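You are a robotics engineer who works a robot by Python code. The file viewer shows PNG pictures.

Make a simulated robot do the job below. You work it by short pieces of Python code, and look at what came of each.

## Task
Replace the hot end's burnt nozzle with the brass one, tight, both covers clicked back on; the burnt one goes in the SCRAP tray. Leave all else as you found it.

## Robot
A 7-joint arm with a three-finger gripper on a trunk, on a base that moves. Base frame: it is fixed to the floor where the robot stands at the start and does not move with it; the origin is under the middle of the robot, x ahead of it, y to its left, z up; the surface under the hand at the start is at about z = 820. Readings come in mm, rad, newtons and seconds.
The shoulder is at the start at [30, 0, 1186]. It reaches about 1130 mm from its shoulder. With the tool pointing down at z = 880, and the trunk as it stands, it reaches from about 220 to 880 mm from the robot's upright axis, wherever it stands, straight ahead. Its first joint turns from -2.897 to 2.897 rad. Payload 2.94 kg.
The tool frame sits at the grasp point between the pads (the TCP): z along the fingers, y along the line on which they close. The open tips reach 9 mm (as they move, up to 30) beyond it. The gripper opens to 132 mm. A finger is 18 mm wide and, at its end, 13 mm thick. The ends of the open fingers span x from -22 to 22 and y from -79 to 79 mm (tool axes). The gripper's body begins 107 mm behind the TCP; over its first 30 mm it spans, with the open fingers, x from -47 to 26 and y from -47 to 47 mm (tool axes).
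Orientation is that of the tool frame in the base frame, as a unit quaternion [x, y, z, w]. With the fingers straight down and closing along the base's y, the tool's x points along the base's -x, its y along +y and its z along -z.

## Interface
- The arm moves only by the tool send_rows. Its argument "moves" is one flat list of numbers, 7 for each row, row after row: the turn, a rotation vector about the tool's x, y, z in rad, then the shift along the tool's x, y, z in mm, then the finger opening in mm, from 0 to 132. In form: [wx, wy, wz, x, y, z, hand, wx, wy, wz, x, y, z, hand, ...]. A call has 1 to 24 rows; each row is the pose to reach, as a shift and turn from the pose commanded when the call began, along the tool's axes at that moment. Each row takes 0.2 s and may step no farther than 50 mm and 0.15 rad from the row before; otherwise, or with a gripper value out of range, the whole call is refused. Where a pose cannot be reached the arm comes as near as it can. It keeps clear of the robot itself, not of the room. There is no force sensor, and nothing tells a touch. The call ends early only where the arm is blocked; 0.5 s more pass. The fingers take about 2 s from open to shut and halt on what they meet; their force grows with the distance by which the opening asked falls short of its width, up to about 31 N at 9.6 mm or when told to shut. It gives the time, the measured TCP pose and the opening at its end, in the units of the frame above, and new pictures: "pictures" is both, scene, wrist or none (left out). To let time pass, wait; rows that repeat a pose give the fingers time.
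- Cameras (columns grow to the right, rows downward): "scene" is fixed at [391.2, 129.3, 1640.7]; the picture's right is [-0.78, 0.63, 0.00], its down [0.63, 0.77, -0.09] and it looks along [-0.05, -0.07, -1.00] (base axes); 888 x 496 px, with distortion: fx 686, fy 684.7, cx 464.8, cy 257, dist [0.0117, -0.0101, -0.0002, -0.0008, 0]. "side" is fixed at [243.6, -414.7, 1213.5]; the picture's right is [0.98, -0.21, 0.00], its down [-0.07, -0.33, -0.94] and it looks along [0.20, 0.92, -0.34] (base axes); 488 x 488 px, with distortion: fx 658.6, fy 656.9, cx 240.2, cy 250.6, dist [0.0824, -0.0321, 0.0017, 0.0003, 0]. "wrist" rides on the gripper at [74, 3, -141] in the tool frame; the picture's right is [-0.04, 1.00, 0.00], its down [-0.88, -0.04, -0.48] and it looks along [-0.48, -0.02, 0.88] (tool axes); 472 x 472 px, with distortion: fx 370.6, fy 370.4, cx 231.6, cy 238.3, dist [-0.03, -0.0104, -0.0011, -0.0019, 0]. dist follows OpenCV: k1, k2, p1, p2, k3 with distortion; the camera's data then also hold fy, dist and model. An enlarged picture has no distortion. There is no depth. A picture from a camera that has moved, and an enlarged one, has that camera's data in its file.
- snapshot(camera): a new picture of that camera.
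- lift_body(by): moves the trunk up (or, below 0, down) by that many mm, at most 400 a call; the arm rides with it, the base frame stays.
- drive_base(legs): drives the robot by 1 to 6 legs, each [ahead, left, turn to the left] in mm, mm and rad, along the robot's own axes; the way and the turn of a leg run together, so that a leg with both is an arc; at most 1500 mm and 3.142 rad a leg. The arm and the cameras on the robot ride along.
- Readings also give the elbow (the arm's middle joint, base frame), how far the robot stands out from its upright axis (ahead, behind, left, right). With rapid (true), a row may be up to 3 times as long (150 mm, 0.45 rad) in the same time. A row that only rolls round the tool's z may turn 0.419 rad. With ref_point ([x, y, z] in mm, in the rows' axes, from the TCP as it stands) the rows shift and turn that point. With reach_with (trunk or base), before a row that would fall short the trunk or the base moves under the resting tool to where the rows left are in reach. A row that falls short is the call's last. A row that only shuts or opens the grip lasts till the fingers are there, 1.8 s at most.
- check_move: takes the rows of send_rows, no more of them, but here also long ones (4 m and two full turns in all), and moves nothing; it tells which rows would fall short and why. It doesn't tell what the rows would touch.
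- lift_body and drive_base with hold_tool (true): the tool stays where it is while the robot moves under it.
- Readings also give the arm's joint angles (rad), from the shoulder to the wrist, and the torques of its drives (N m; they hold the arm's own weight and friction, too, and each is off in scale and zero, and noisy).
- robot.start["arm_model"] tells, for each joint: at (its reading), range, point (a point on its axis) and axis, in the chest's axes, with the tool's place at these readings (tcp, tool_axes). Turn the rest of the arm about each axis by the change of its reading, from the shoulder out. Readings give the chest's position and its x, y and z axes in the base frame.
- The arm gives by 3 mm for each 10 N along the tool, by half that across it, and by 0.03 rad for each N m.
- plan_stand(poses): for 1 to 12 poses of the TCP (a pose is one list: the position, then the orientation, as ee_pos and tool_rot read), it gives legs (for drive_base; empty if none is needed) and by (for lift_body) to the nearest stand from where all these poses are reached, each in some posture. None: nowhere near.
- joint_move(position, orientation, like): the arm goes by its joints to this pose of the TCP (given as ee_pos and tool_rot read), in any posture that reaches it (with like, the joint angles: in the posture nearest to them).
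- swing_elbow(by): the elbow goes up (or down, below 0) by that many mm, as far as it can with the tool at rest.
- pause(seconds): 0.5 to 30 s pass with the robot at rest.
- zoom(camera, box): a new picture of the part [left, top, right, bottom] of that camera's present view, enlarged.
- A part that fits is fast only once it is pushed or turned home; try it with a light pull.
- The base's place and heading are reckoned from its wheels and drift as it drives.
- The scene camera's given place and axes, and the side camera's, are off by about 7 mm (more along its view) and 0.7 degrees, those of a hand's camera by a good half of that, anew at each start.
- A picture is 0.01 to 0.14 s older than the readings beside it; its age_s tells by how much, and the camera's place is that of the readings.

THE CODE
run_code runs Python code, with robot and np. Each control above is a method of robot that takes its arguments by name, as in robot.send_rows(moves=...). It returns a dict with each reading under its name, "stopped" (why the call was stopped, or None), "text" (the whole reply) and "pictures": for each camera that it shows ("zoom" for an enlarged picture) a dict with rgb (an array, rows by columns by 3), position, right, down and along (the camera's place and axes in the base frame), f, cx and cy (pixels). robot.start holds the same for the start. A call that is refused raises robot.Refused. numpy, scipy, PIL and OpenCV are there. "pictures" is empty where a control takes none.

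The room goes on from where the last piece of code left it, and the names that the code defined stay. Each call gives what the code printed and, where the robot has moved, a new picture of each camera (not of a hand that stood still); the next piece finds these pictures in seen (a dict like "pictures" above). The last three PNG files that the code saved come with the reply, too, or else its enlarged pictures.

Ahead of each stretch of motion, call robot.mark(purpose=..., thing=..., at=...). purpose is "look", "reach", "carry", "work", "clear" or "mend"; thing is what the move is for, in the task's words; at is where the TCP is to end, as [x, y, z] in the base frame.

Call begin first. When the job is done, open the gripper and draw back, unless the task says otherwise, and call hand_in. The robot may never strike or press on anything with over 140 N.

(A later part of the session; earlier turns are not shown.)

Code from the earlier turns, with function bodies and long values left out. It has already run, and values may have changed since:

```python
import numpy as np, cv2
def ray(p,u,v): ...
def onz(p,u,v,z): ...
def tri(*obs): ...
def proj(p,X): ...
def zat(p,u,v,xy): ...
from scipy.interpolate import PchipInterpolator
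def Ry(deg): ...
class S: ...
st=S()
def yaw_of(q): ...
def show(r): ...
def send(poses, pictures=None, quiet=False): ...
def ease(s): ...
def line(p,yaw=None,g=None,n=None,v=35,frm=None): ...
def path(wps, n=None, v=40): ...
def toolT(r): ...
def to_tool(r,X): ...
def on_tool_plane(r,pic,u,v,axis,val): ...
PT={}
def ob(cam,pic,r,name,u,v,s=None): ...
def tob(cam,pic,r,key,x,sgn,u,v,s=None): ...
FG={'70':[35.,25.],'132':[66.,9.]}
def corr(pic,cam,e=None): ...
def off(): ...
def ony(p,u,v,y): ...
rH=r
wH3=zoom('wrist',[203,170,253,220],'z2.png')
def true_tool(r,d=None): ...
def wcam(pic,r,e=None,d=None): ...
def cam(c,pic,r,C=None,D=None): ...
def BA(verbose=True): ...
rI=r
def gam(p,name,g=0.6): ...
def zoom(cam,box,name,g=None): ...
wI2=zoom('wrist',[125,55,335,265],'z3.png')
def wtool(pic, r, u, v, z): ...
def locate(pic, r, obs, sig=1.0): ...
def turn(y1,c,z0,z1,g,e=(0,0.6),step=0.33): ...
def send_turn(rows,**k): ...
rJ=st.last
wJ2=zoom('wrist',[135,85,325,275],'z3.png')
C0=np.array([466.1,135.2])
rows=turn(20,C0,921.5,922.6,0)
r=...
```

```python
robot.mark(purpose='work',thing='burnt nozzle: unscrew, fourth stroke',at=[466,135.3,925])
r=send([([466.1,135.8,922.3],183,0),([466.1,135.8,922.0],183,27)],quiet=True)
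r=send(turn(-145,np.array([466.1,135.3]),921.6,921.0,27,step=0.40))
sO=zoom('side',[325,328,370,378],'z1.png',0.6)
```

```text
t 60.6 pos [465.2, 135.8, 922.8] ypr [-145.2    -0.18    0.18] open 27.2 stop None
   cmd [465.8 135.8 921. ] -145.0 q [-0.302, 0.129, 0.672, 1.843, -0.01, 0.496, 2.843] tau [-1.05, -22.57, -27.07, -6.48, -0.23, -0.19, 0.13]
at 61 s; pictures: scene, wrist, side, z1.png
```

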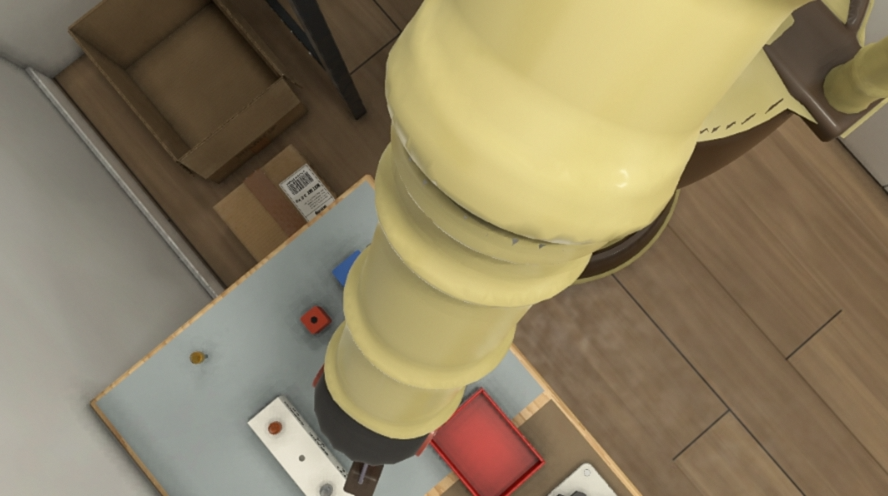

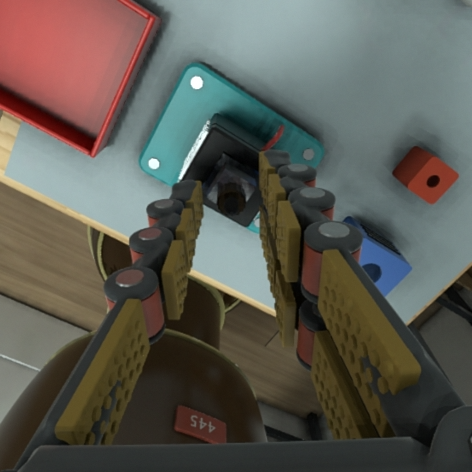

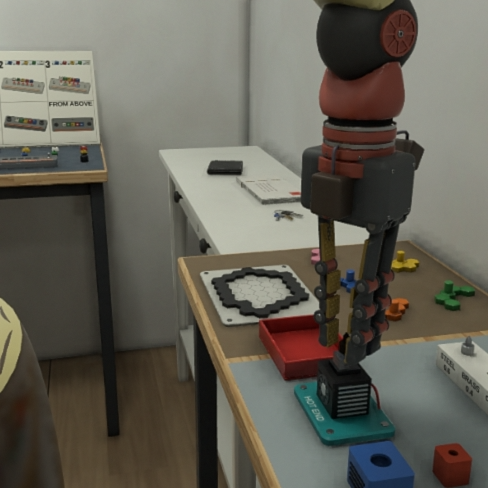

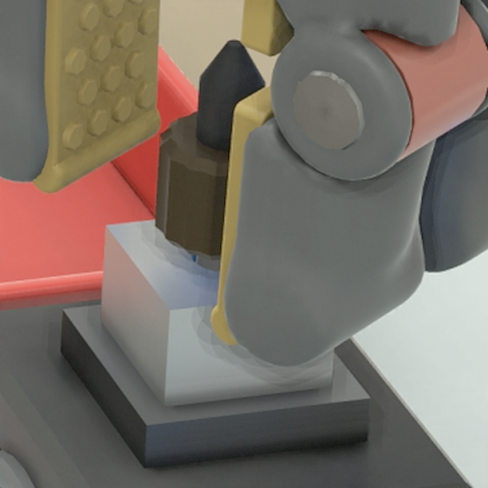

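```python
r=send([([465.8,135.8,920.8],-145,0)])
r=send(turn(20,C0,922.6,923.8,0))
wM=zoom('wrist',[191,150,271,230],'z1.png',0.5)
sM=zoom('side',[322,330,372,380],'z2.png',0.6)
```

```text
t 61.8 pos [464.7, 135.7, 921.9] ypr [-1.4509e+02  1.1000e-01  3.0000e-02] open 12.9 stop None
   cmd [465.8 135.8 920.8] -145 q [-0.298, 0.124, 0.674, 1.848, 0.0, 0.487, 2.831] tau [-0.36, -23.01, -28.17, -7.18, -0.18, -0.31, 0.09]
t 64.4 pos [466.0, 134.3, 924.3] ypr [20.04 -0.23 -0.04] open 12.5 stop None
   cmd [466.3 134.6 923.8] 20.0 q [-0.297, 0.12, 0.672, 1.848, 0.0, 0.494, -0.054] tau [-1.01, -22.27, -26.54, -6.31, 0.03, 0.82, 0.17]
at 64 s; pictures: scene, wrist, side, z1.png, z2.png
```

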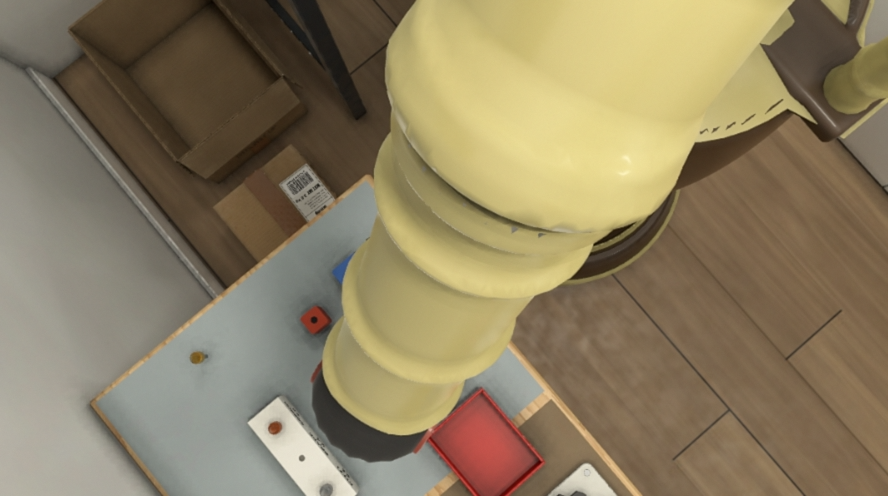

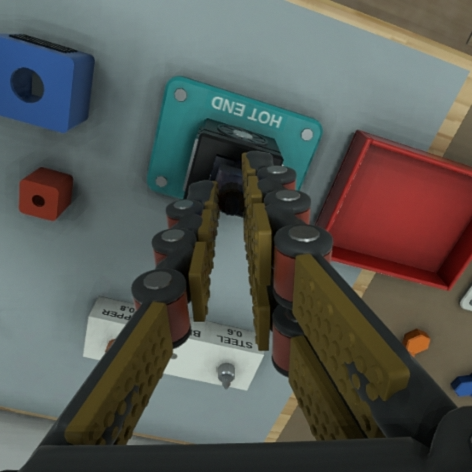

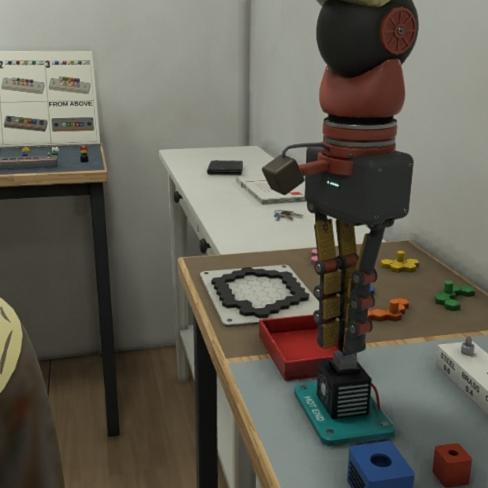

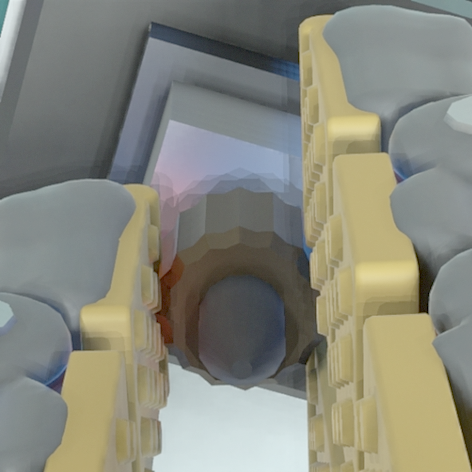

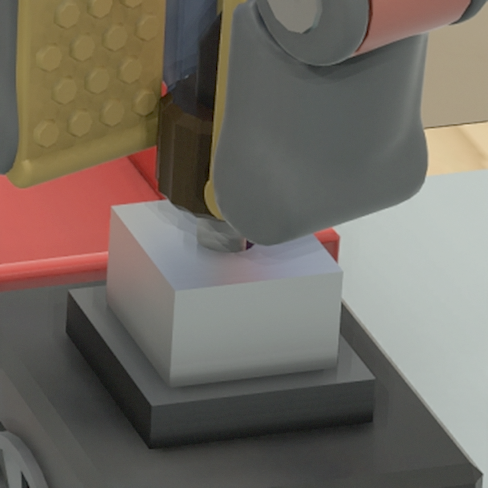

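```python
robot.mark(purpose='carry',thing='burnt nozzle out of the block',at=[466.3,134.6,955])
r=send([([466.3,134.6,z],20,0) for z in (925.5,928)])
if r['ee_pos'][2]>926.5:
    r=send([([466.3,134.6,z],20,0) for z in (932,938,945,951,955)])
rP=r
wP=zoom('wrist',[181,130,281,230],'z1.png',0.6)
sP=zoom('side',[315,305,385,375],'z2.png',0.7)
wP2=zoom('wrist',[135,65,335,265],'z3.png')
```

```text
t 65.2 pos [467.2, 134.4, 928.2] ypr [19.81 -0.11 -0.02] open 12.5 stop None
   cmd [466.3 134.6 928. ] 20 q [-0.295, 0.117, 0.667, 1.848, 0.002, 0.506, -0.054] tau [-1.04, -22.64, -27.22, -7.03, -0.28, 0.3, 0.22]
t 66.5 pos [467.2, 132.9, 954.8] ypr [19.81 -0.11 -0.02] open 12.5 stop None
   cmd [466.3 134.6 955. ] 20 q [-0.297, 0.077, 0.639, 1.862, 0.002, 0.56, -0.052] tau [-1.21, -22.31, -27.66, -7.4, -0.18, -0.01, 0.2]
at 67 s; pictures: scene, wrist, side, z1.png, z2.png, z3.png
```

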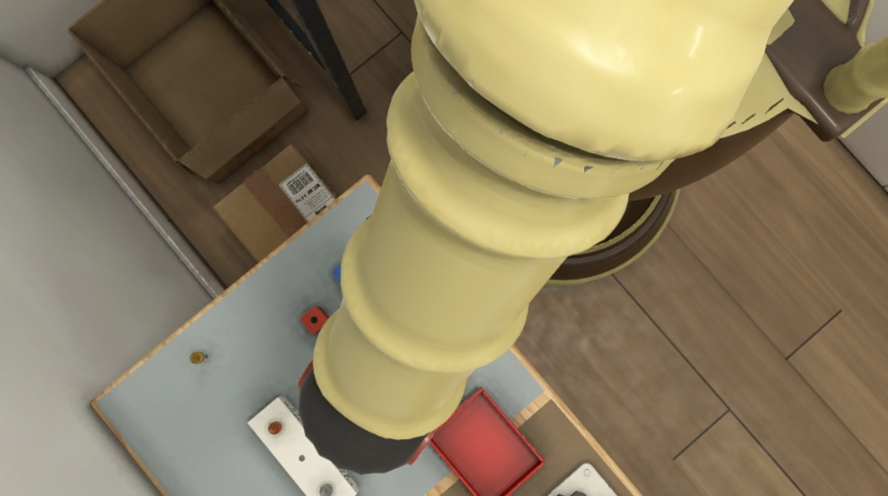

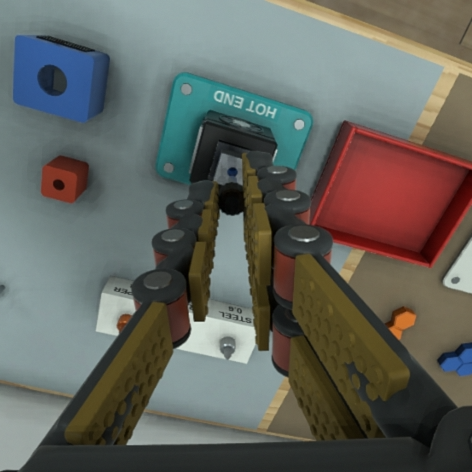

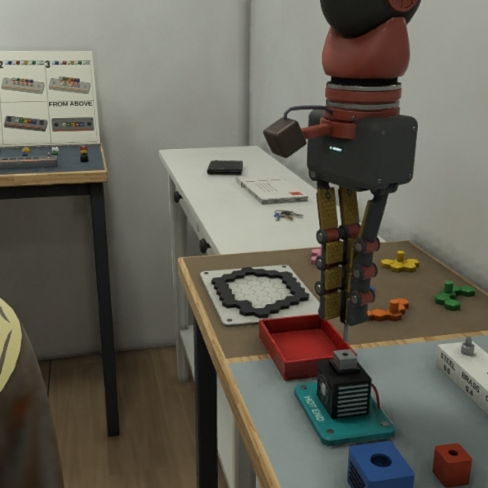

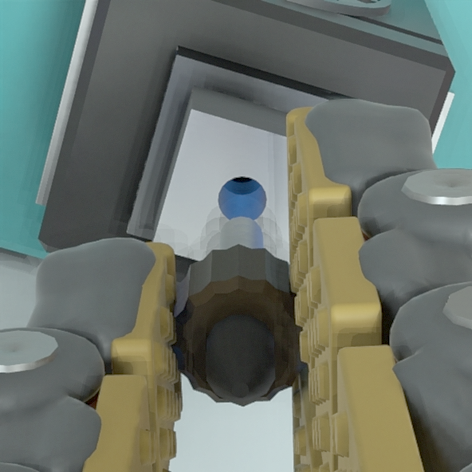

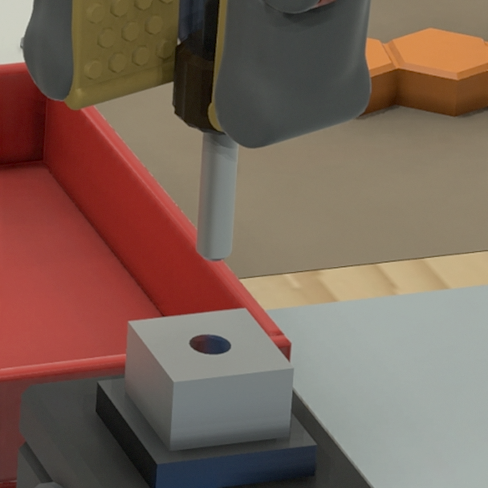

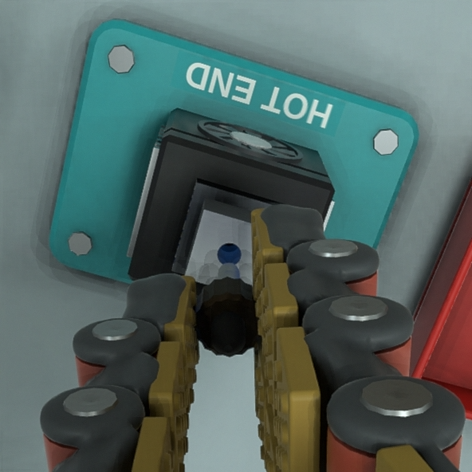

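```python
ob('wrist',wP,rP,'bore',241.5,199,s=1.5); ob('side',sP,rP,'bore',210,344.5,s=1.5)
for n,q in dict(s1=(121,59),s2=(386,142),s4=(80,243.5)).items(): ob('wrist',wP2,rP,n,*q,s=1)
robot.mark(purpose='carry',thing='burnt nozzle to the SCRAP tray',at=[478,262,878])
def path2(wps,n):
    P=np.array([list(st.p)]+[list(p) for p,y,g in wps],float)
    s=np.r_[0,np.cumsum(np.linalg.norm(np.diff(P,axis=0),axis=1))]
    A=np.c_[P,[st.yaw]+[y for p,y,g in wps],[st.g]+[g for p,y,g in wps]]
    f=PchipInterpolator(s,A)
    return [(f(s[-1]*ease(i/n))[:3],float(f(s[-1]*ease(i/n))[3]),float(f(s[-1]*ease(i/n))[4])) for i in range(1,n+1)]
rows=path2([([468,175,960],58,0),([476,245,935],130,0),([478,262,895],165,0)],12)
print(np.radians(np.diff([st.yaw]+[x[1] for x in rows])).max())
r=send_turn(rows)
wT2=zoom('wrist',[60,40,400,300],'z1.png')
```

```text
0.3413429602222456
refused row 3 steps farther than a row can; nothing moved
at 67 s; pictures: scene, wrist, side, z1.png
```

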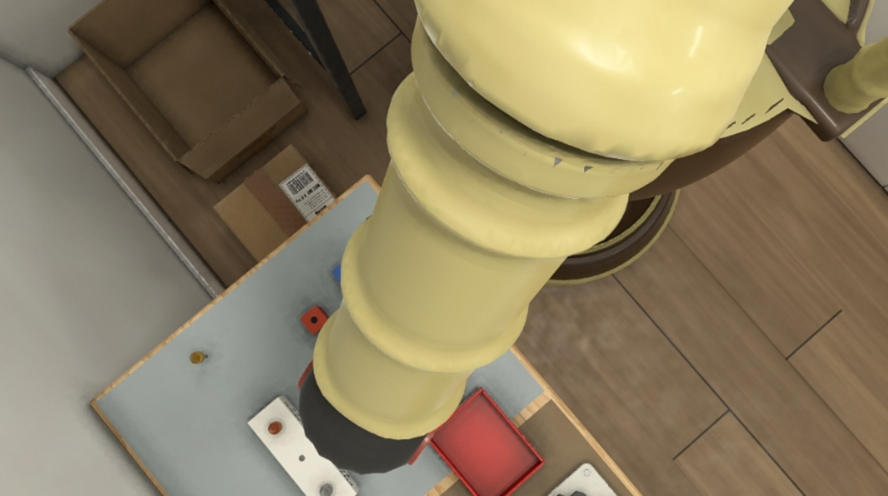

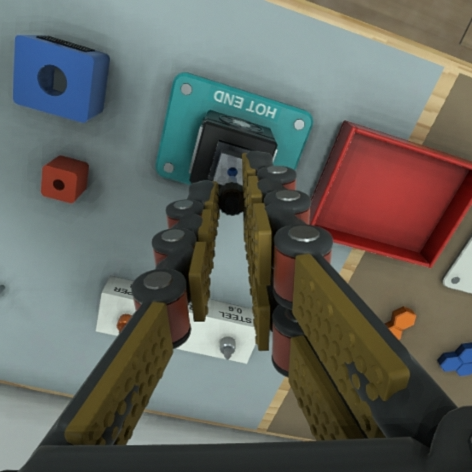

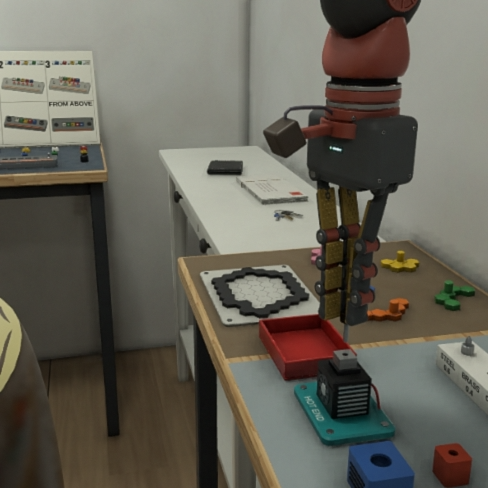

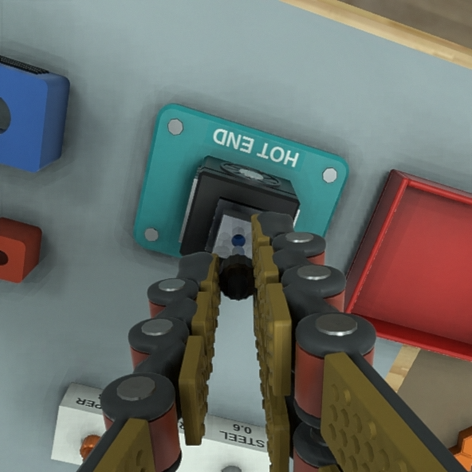

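```python
def path3(wps,yaw1,g1=None,v=40,nmin=0):
    # position along an eased spline, yaw on a trapezoid within the row limit
    P=np.array([list(st.p)]+[list(p) for p in wps],float)
    s=np.r_[0,np.cumsum(np.linalg.norm(np.diff(P,axis=0),axis=1))]; f=PchipInterpolator(s,P)
    dy=yaw1-st.yaw; g1=st.g if g1 is None else g1
    n=int(max(nmin,4,np.ceil(1.5*s[-1]/v),np.ceil(abs(np.radians(dy))/0.147+1.0)))
    w=np.r_[0.55,np.ones(n-2),0.45]; u=np.cumsum(w)/w.sum()
    return [(f(s[-1]*ease(i/n)),float(st.yaw+dy*u[i-1]),float(st.g+(g1-st.g)*min(1,1.6*i/n))) for i in range(1,n+1)]
rows=path3([[468,175,960],[476,245,935],[478,262,895]],165); print(len(rows))
r=send(rows)
wT2=zoom('wrist',[60,40,400,300],'z1.png')
```

```text
19
t 70.8 pos [478.3, 260.7, 895.2] ypr [ 1.6507e+02  8.0000e-02 -2.4000e-01] open 12.5 stop None
   cmd [478. 262. 895.] 165.0 q [-0.525, 0.283, 0.651, 1.677, 0.005, 0.52, -2.36] tau [-0.98, -27.75, -29.72, -7.45, -0.16, -0.11, 0.17]
at 71 s; pictures: scene, wrist, side, z1.png
```

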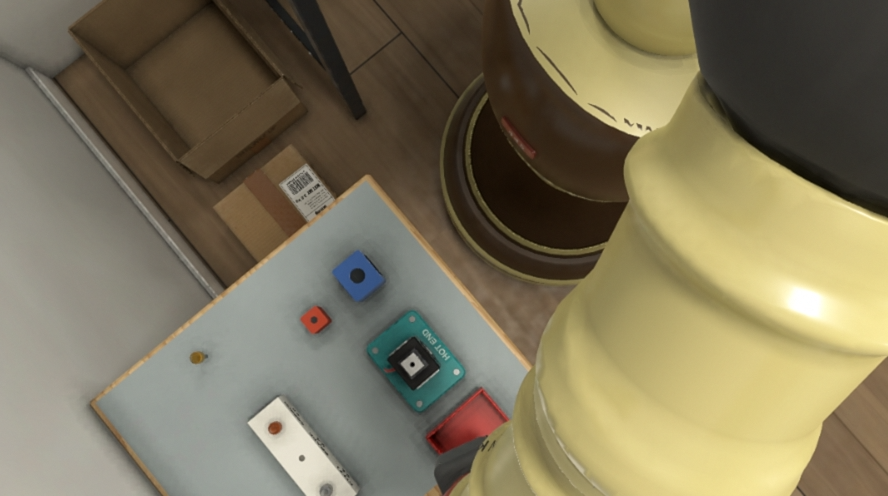

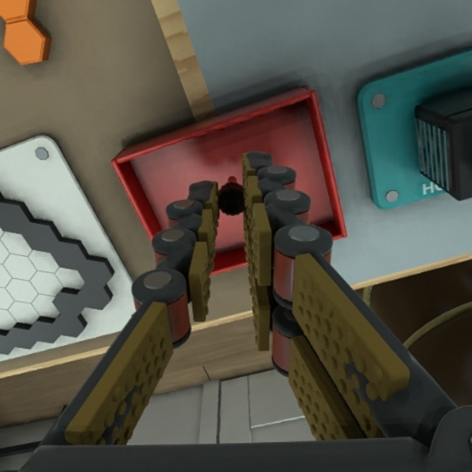

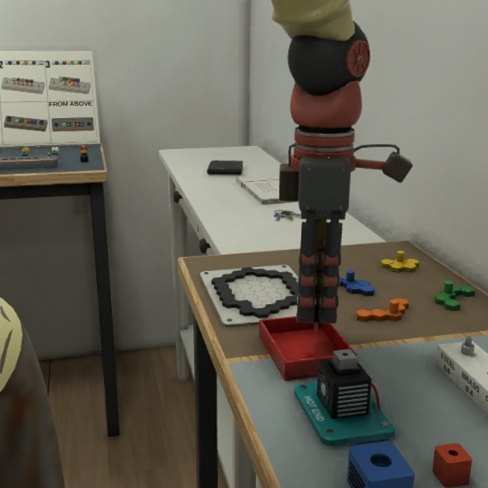

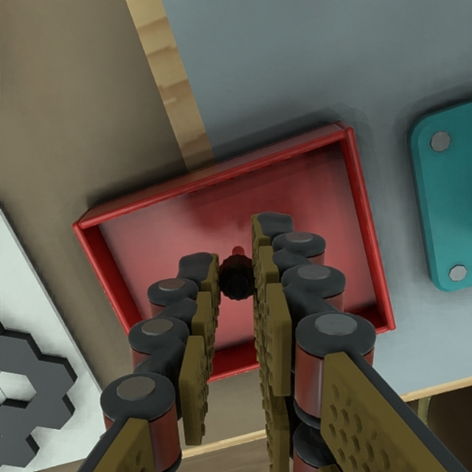

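```python
rQ=st.last
a=zoom('wrist',[105,70,325,190],'z1.png',0.7)
b=zoom('side',[250,305,340,390],'z2.png',0.7)
c=zoom('scene',[340,230,560,440],'z3.png')
```

```text
at 71 s; pictures: z1.png, z2.png, z3.png
```

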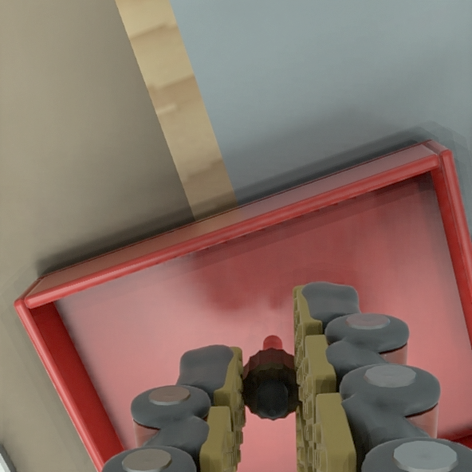

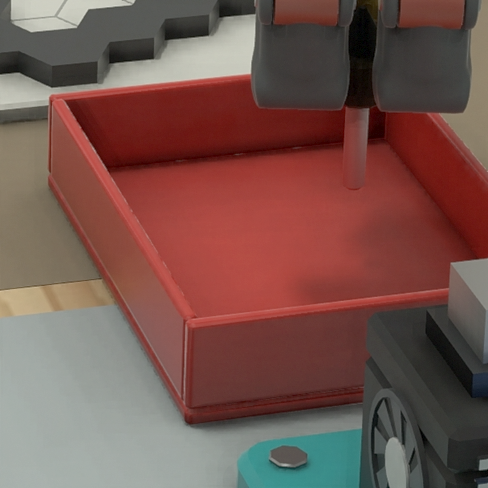

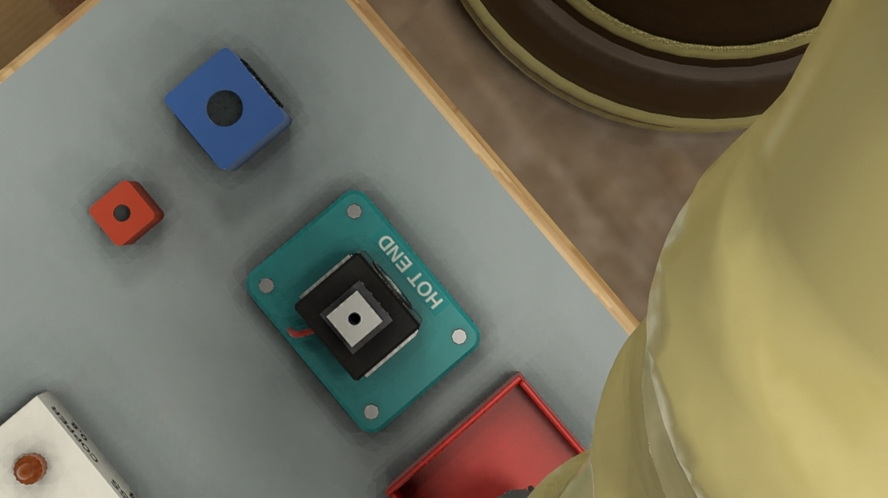

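```python
r=send(line([478,262,877],n=4),quiet=True)
robot.mark(purpose='clear',thing='burnt nozzle',at=[478,262,900])
r=send([([478,262,877],165,36)])
a=zoom('wrist',[150,120,320,290],'z1.png',0.7)
zB=zoom('scene',[178,345,218,370],'z3.png')
```

```text
t 72.8 pos [477.6, 262.1, 878.1] ypr [164.83   0.     0.  ] open 36.0 stop None
   cmd [478. 262. 877.] 165 q [-0.529, 0.316, 0.665, 1.662, 0.002, 0.497, -2.353] tau [-0.54, -27.8, -29.34, -6.74, -0.19, -0.05, 0.21]
at 73 s; pictures: scene, wrist, side, z1.png, z3.png
```

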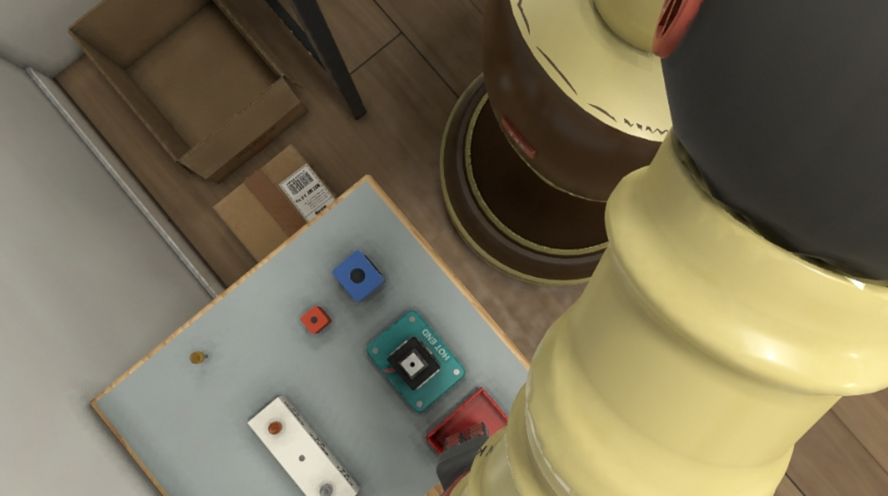

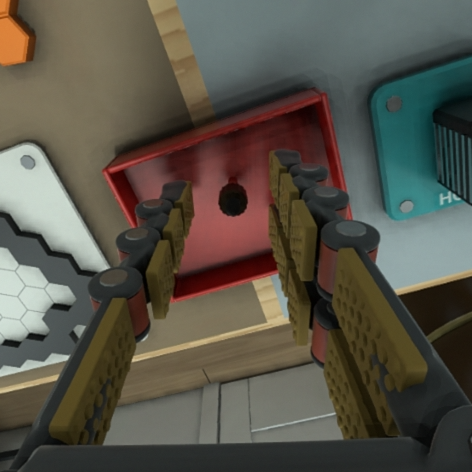

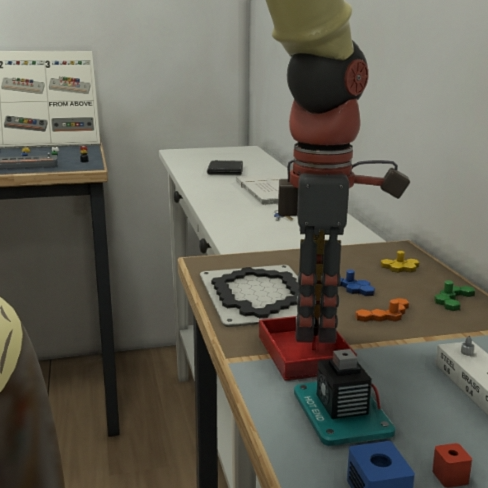

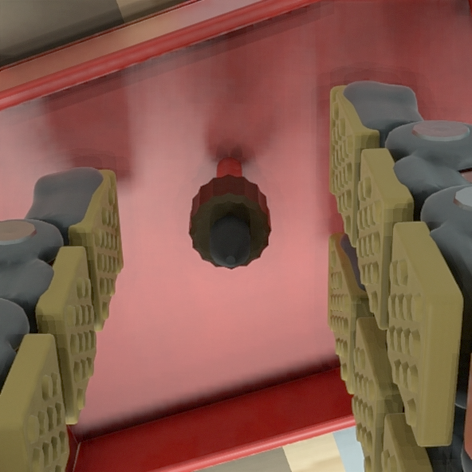

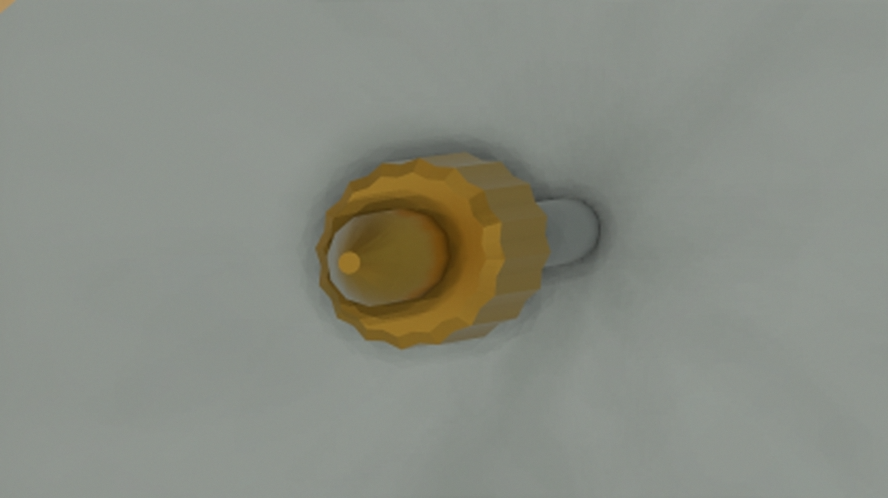

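```python
robot.mark(purpose='reach',thing='brass nozzle',at=[653.7,-24.3,873])
rows=path3([[478,262,905],[492,245,945],[570,115,958],[640,-5,940],[653.6,-24,908],[653.7,-24,882]],160,34,v=42); print(len(rows))
r=send(rows)
rS=r
wS=zoom('wrist',[181,130,281,230],'z1.png')
```

```text
16
t 76.5 pos [651.9, -25.3, 883.5] ypr [160.08   0.     0.  ] open 34.6 stop None
   cmd [653.7 -24.  882. ] 160.0 q [0.042, 0.52, 0.553, 1.396, 0.002, 0.667, -2.836] tau [-0.32, -33.87, -32.57, -8.27, -0.26, 0.03, 0.18]
at 77 s; pictures: scene, wrist, side, z1.png
```

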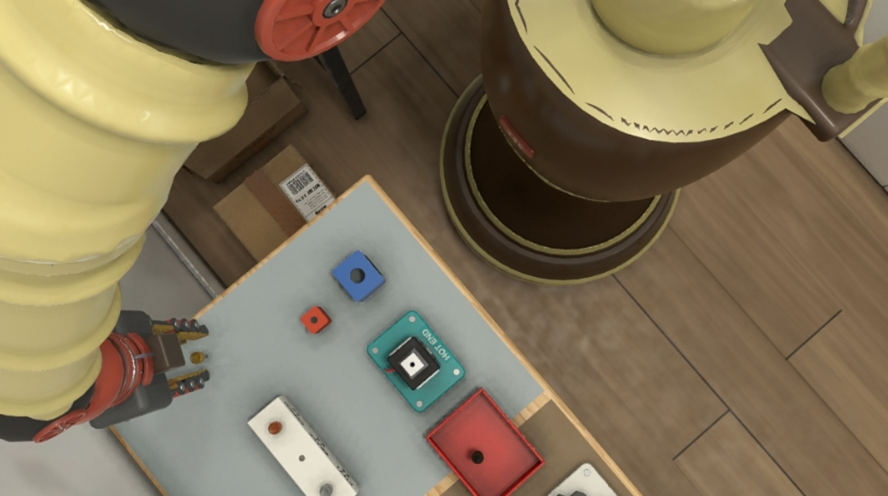

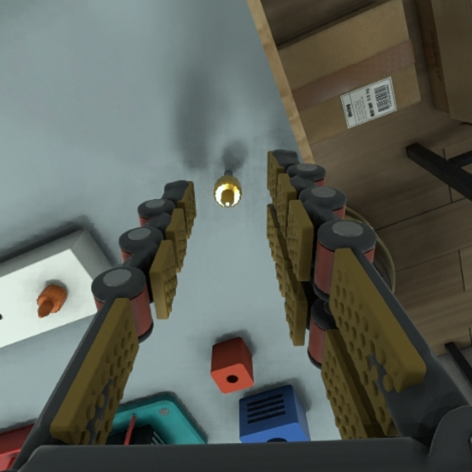

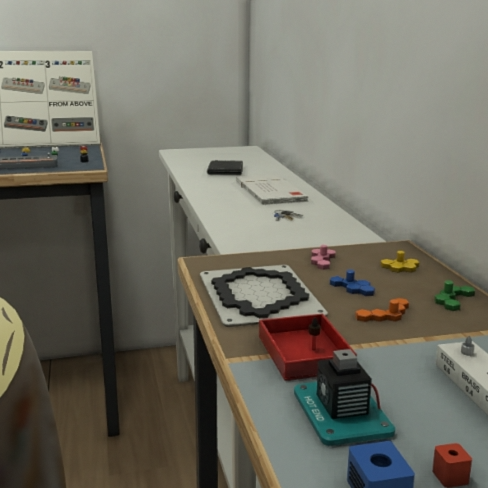

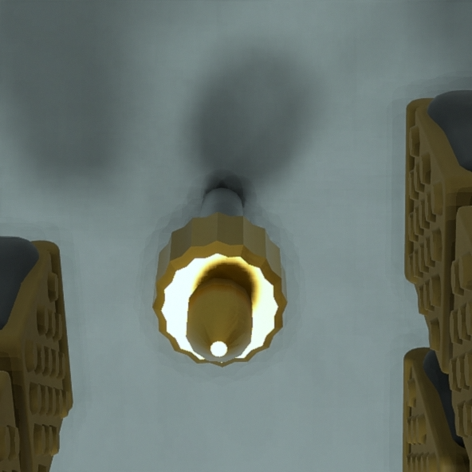

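```python
zS2=zoom('scene',[165,310,245,400],'z2.png',0.8)
zS3=zoom('scene',[397,355,427,375],'z3.png')
ob('wrist',wS,rS,'btip',219,349,s=1.5)
print(wtool(wS,rS,219,349,883.5-867.3), wtool(wS,rS,223,205,883.5-824.3))
```

```text
[ 0.75 -1.52 16.2 ] [ 0.91 -1.41 59.2 ]
at 77 s; pictures: z2.png, z3.png
```

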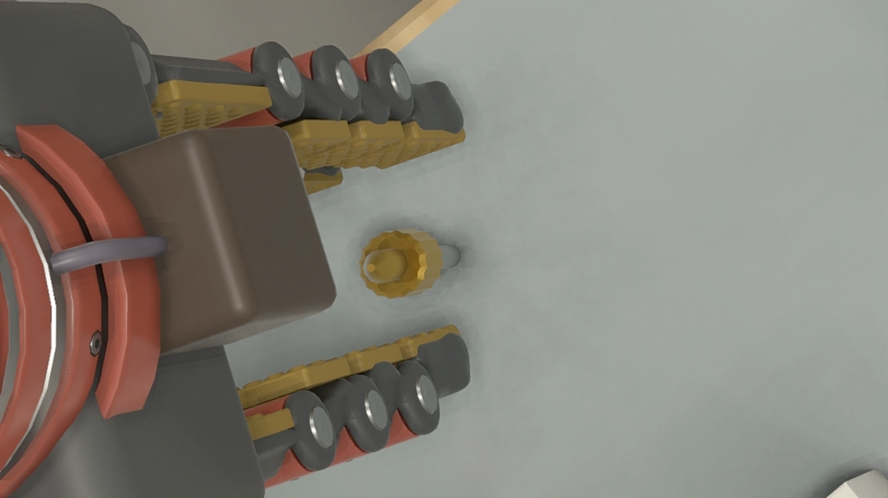

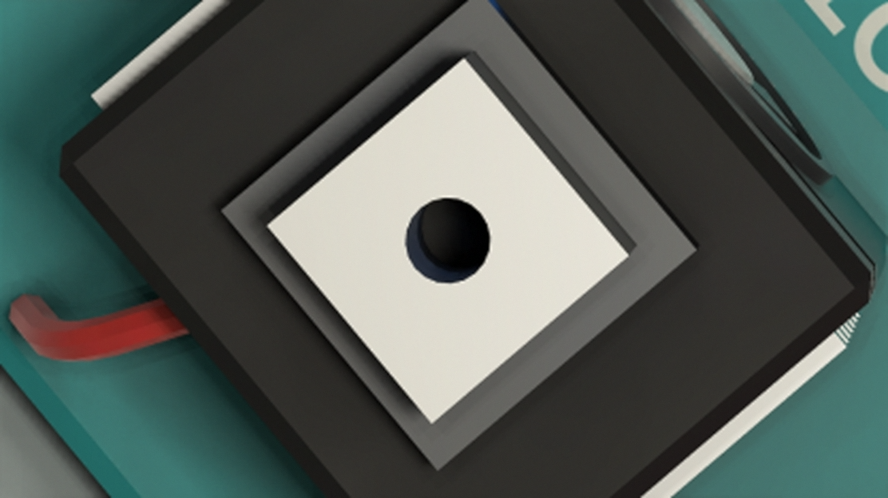

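```python
FG['34.6']=[17.3,25.]
tob('scene',zS2,rS,'34.6',-22,1,466,142,s=4); tob('scene',zS2,rS,'34.6',-9,-1,460,326,s=4)
tob('wrist',wS,rS,'34.6',22,1,406,100,s=4); tob('wrist',wS,rS,'34.6',9,-1,58,243,s=4);tob('wrist',wS,rS,'34.6',-9,-1,73,406,s=4); tob('wrist',wS,rS,'34.6',4,1,405,276,s=4)
ob('scene',zS3,rS,'bore',447.5,240,s=3)
for n,q in dict(s3=(163.5,65),s2=(66,248),s4=(415.5,228)).items(): ob('wrist',wI2,rI,n,*q,s=1)
for n,q in dict(s3=(71.5,74),s4=(407.5,71.5)).items(): ob('wrist',wJ2,rJ,n,*q,s=1)
BA()
p,Q=true_tool(rS); print(p,Q.inv().apply(PT['btip']-p),Q.inv().apply(PT['bfoot']-p))
# scale check: head width in the wrist zoom
c=wcam(wS,rS); print('head dia',(287-155)/wS['f']*np.dot(PT['btip']-[0,0,11.1]-c['position'],c['along']))
c=wcam(wH3,rH); print('head dia burnt',(381-105)/wH3['f']*np.dot(PT['tip']-[0,0,11.1]-c['position'],c['along']))
```

```text
cost 44.788935712294766 385
scene [-3.1  1.   2.2] [ 0.07  0.37 -0.05]
side [-2.9 -0.2  3.7] [-0.09  0.2  -0.19]
wrist [-0.5  5.2  2.9] [-0.1   0.25 -0.28]
bfoot [653.8 -24.3 824.5]
bore [466.5 134.8 892. ]
btip [653.6 -24.1 867.6]
hole [466.4 135.  909.7]
k1 [457.7 125.7 891.9]
k2 [457.3 143.8 891.9]
k4 [475.6 126.2 891.9]
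rack [631.6 138.4 850. ]
s1 [439.3  94.5 835.1]
s2 [437.7 174.4 834.5]
s3 [493.6 175.5 834.8]
s4 [495.4  95.6 834.4]
steel [631.  183.8 871.1]
tip [466.5 134.9 913.6]
tr1 [426.6 207.3 848.4]
tr2 [424.5 314.1 847.3]
{'132': array([66.1,  4.1]), '34': array([17. , 24.7]), '34.6': array([17.3, 24.9]), '70': array([35. , 22.9])}
0.0 [ 1.7  0.6 -0.3] [ 0.15 -0.06 -0.03]
3.1 [-0.4  0.3 -0.1] [ 0.    0.15 -0.08]
4.6 [-0.1 -0.3 -0.2] [-0.02 -0.02 -0.03]
5.8 [0.2 0.2 0.2] [-0.02 -0.04  0.02]
8.2 [ 0.9 -0.8  0.2] [-0.01 -0.06 -0.01]
16.1 [ 0.1 -0.4 -0.3] [-0.02  0.04 -0.01]
18.5 [ 0.9 -0.2 -0.1] [ 0.05 -0.01 -0.  ]
21.2 [ 0.2  0.5 -0.5] [-0.05 -0.02  0.07]
27.3 [ 1.1  0.3 -0.2] [ 0.08 -0.01  0.06]
28.6 [-0.7  0.2 -0.3] [-0.01 -0.    0.06]
33.0 [-0.7  0.4  0.3] [ 0.03  0.01 -0.09]
66.5 [-0.6  1.1  0.6] [0.   0.08 0.05]
76.5 [ 0.5  0.  -0.1] [-0.03  0.02 -0.02]
[652.43215806 -25.26664049 883.43091785] [ 0.74677787 -1.49330862 15.78085404] [ 1.0020924  -1.38492925 58.92679905]
head dia 13.580799273616524
head dia burnt 13.667102986969658
at 77 s; pictures: none, as the robot has not moved
```

```python
r=send([([654.3,-22.8,877],160,29),([654.5,-22.6,873],160,25),([654.5,-22.6,871.8],160,24)])
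rT=r
wS2=zoom('wrist',[191,150,271,230],'z1.png')
```

```text
t 77.4 pos [655.1, -24.7, 872.6] ypr [ 1.6008e+02 -7.0000e-02  2.5000e-01] open 24.7 stop None
   cmd [654.5 -22.6 871.8] 160 q [0.04, 0.541, 0.555, 1.382, -0.002, 0.66, -2.833] tau [-0.91, -34.7, -31.99, -8.32, -0.09, -0.18, 0.14]
at 77 s; pictures: scene, wrist, side, z1.png
```

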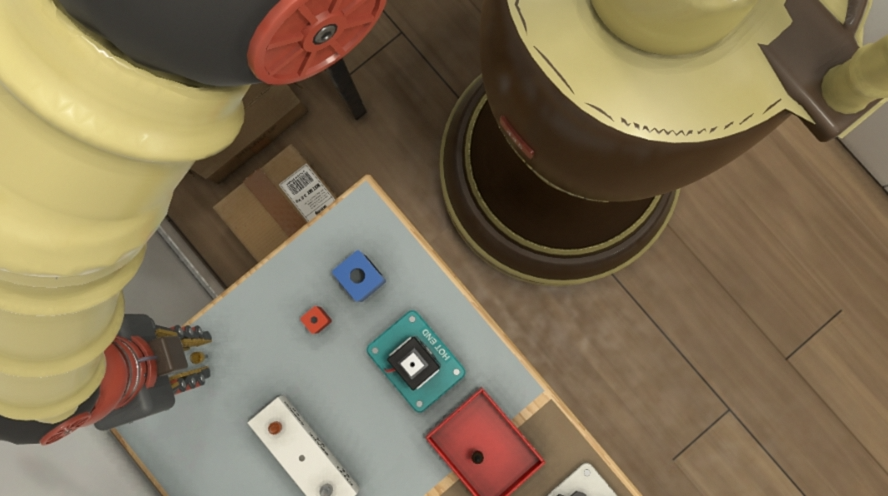

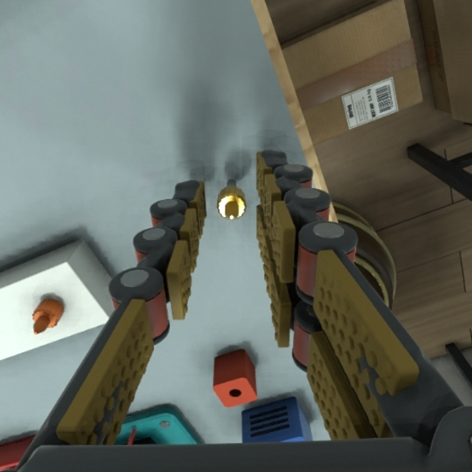

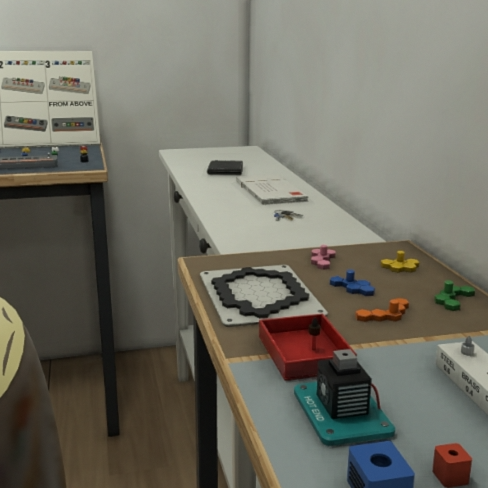

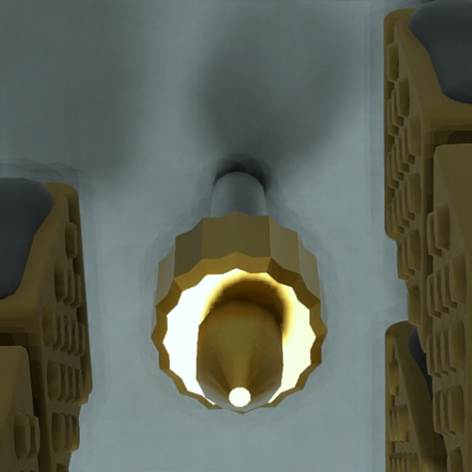

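```python
print(wtool(wS2,rT,240,397,5.1))
robot.mark(purpose='work',thing='brass nozzle: grip',at=[653.6,-23.6,873])
r=send([([653.4,-22.3,872.0],160,19),([653.4,-22.3,872.0],160,15),([653.4,-22.3,872.0],160,0)])
rU=r
wU=zoom('wrist',[191,150,271,230],'z1.png')
zU=zoom('scene',[178,345,218,370],'z2.png',0.8)
```

```text
[-1.06  0.35  5.1 ]
t 78.6 pos [653.2, -24.9, 873.8] ypr [159.96  -0.19   0.27] open 12.4 stop None
   cmd [653.4 -22.3 872. ] 160 q [0.038, 0.539, 0.555, 1.384, -0.003, 0.66, -2.829] tau [-0.73, -33.52, -31.39, -7.93, -0.18, -0.24, 0.12]
at 79 s; pictures: scene, wrist, side, z1.png, z2.png
```

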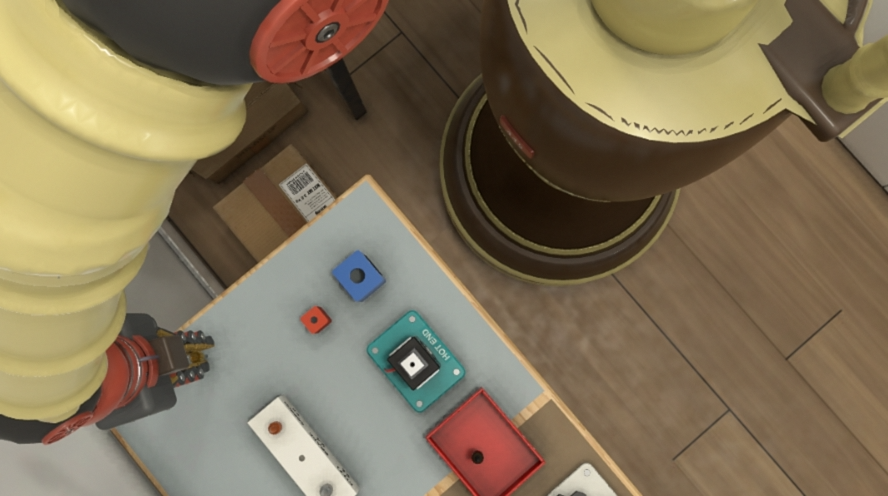

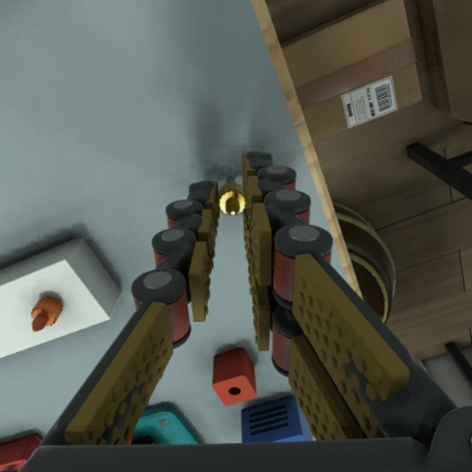

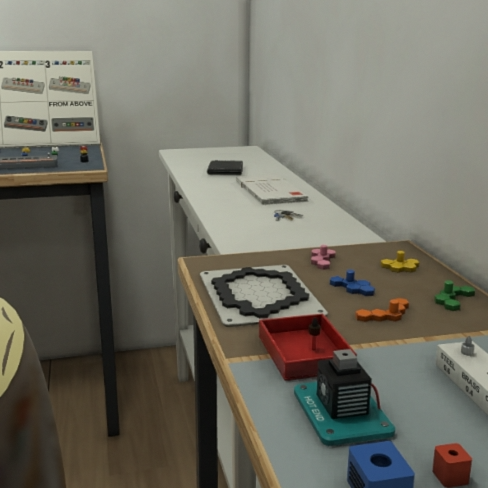

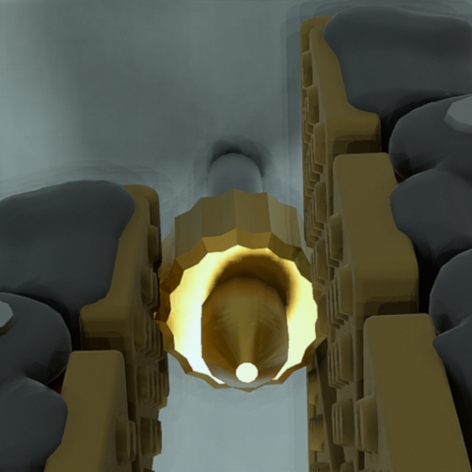

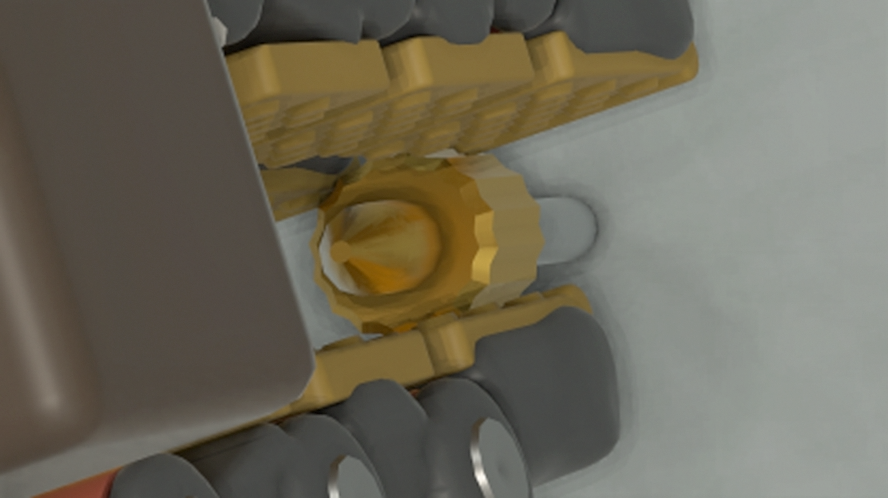

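```python
AX=np.array([466.5,134.85])
robot.mark(purpose='carry',thing='brass nozzle to the hot end',at=[466.2,135.4,945])
rows=path3([[653,-22,895],[630,0,940],[540,75,965],[475,128,962],[466.2,135.5,953],[466.2,135.5,945]],182,v=40,nmin=14); print(len(rows))
r=send(rows)
rV=r
wV=zoom('wrist',[191,150,271,230],'z1.png',0.55)
sV=zoom('side',[325,322,367,372],'z2.png',0.8)
wV2=zoom('wrist',[135,70,325,260],'z3.png',0.8)
```

```text
14
t 81.9 pos [466.1, 134.1, 946.3] ypr [-1.7817e+02 -0.0000e+00  1.1000e-01] open 12.4 stop None
   cmd [466.2 135.5 945. ] 182.0 q [-0.298, 0.086, 0.66, 1.848, -0.002, 0.548, -2.876] tau [-0.92, -22.79, -27.56, -7.3, -0.19, -0.14, 0.18]
at 82 s; pictures: scene, wrist, side, z1.png, z2.png, z3.png
```

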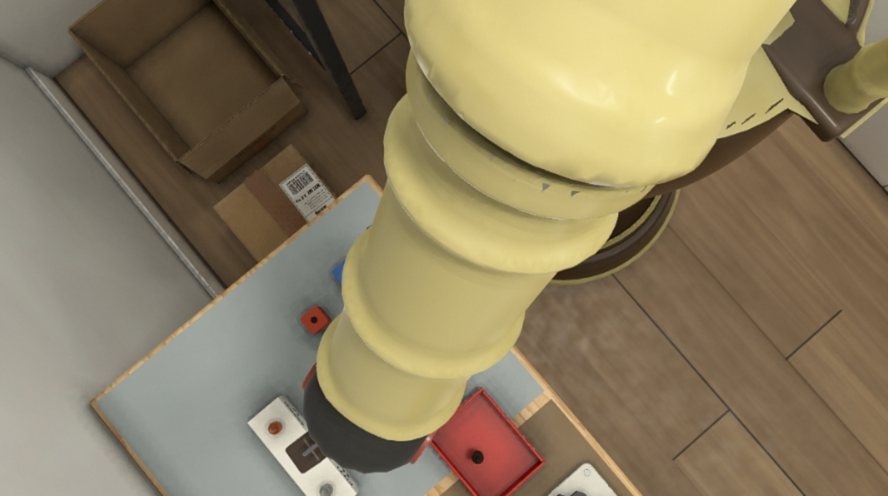

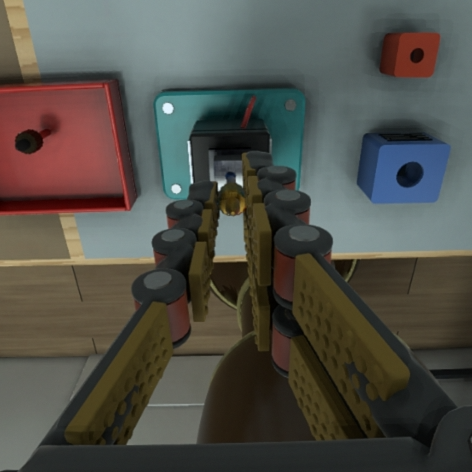

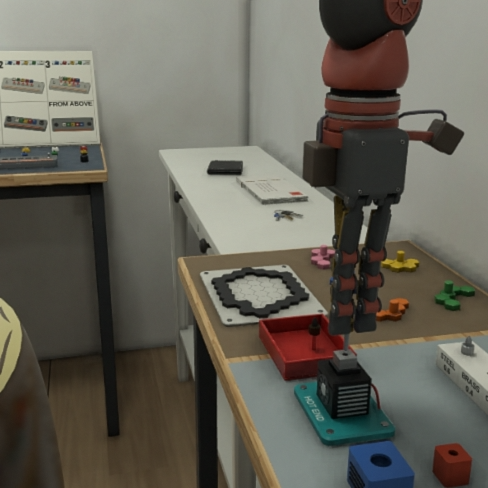

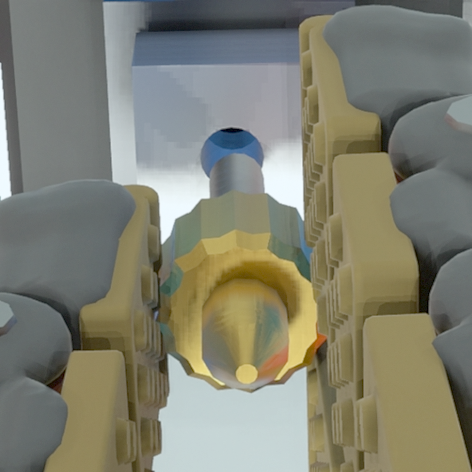

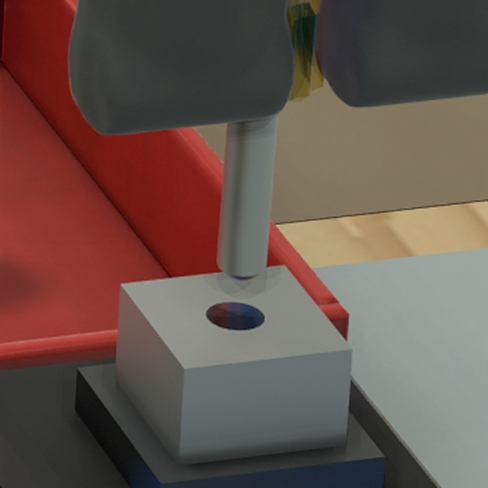

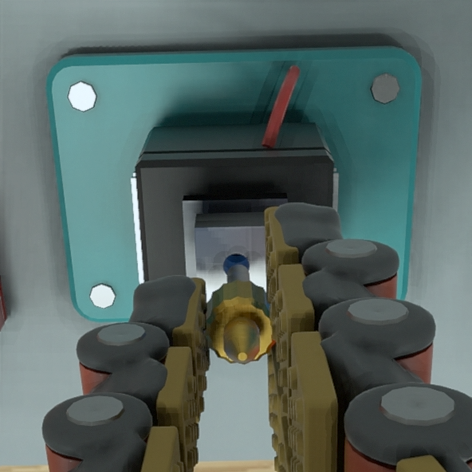

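```python
p,Q=locate(wV2,rV,dict(s3=(82,96),s4=(385,88),s2=(102.5,296)))
cw=wcam(wV,rV); cs=corr(sV,'side')
H,e1=tri((cw,232,158),(cs,235,315.5)); E,e2=tri((cw,235.5,178),(cs,242,260))
def tri2(*obs):
    A=np.zeros((3,3));b=np.zeros(3)
    for p_,u,v in obs:
        o,d=ray(p_,u,v);M=np.eye(3)-np.outer(d,d);A+=M;b+=M@o
    return np.linalg.solve(A,b)
H=tri2((cw,232,158),(cs,235,315.5));E=tri2((cw,235.5,178),(cs,242,260))
print(H,e1,E,e2,E-H)
print('end in tool',Q.inv().apply(E-p),'tip in tool',wtool(wV,rV,246.5,373.5,Q.inv().apply(E-p)[2]-42.3))
print(proj(cs,E+[0,0,15]))
sV2=zoom('side',[338,332,358,362],'z2.png',0.8)
wV3=zoom('wrist',[218,166,244,192],'z1.png',0.6)
```

```text
true [466.   134.71 946.32] res [-0.2  0.5  0.  -0.3 -0.1 -0.2]
[466.46270818 134.88270124 892.14491539] [0.0, 0.0] [466.75087841 134.58852321 898.59309994] [0.0, 0.0] [ 0.28817024 -0.29417803  6.44818454]
end in tool [ 0.74861853  0.0633482  47.72959564] tip in tool [0.68 0.89 5.43]
[250.92677512 127.35600982]
at 82 s; pictures: z2.png, z1.png
```

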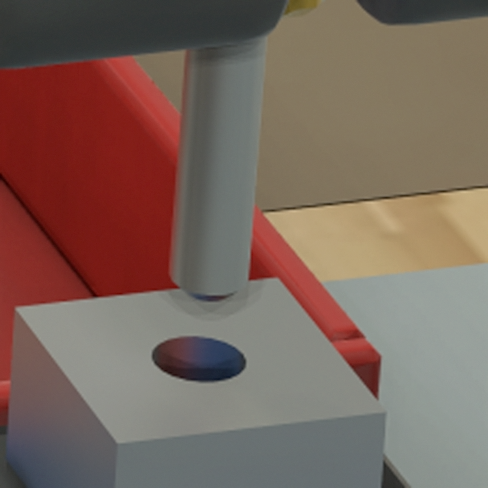

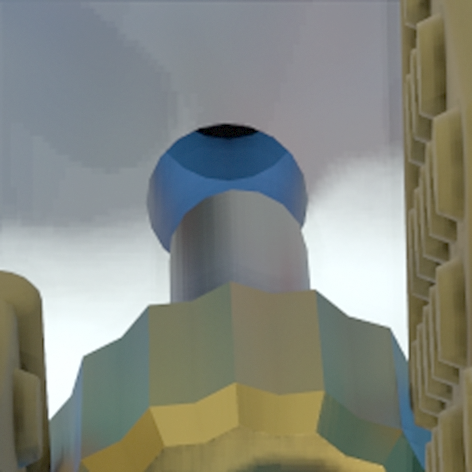

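```python
robot.mark(purpose='work',thing='brass nozzle: insert in the block',at=[466.2,135.4,922])
r=send([([465.95,135.8,z],182,0) for z in (943,941,939,937,935)])
if r['ee_pos'][2]<937.6:
    r=send([([466.1,135.8,z],182,0) for z in (932,928,925,922.5,921,919.8)])
rW=r
wW=zoom('wrist',[191,150,271,230],'z1.png',0.55)
sW=zoom('side',[322,330,372,380],'z2.png',0.6)
```

```text
t 83.3 pos [465.4, 134.7, 935.6] ypr [-1.7817e+02 -0.0000e+00  1.1000e-01] open 12.4 stop None
   cmd [466.  135.8 935. ] 182 q [-0.298, 0.099, 0.67, 1.843, -0.002, 0.527, -2.875] tau [-0.41, -23.08, -27.76, -6.72, -0.35, -0.19, 0.18]
t 84.5 pos [466.5, 134.9, 922.0] ypr [-1.7817e+02 -1.2000e-01  2.3000e-01] open 12.4 stop None
   cmd [466.1 135.8 919.8] 182 q [-0.3, 0.124, 0.684, 1.831, -0.002, 0.503, -2.873] tau [-0.48, -21.21, -26.15, -7.15, -0.3, -0.73, 0.15]
at 85 s; pictures: scene, wrist, side, z1.png, z2.png
```

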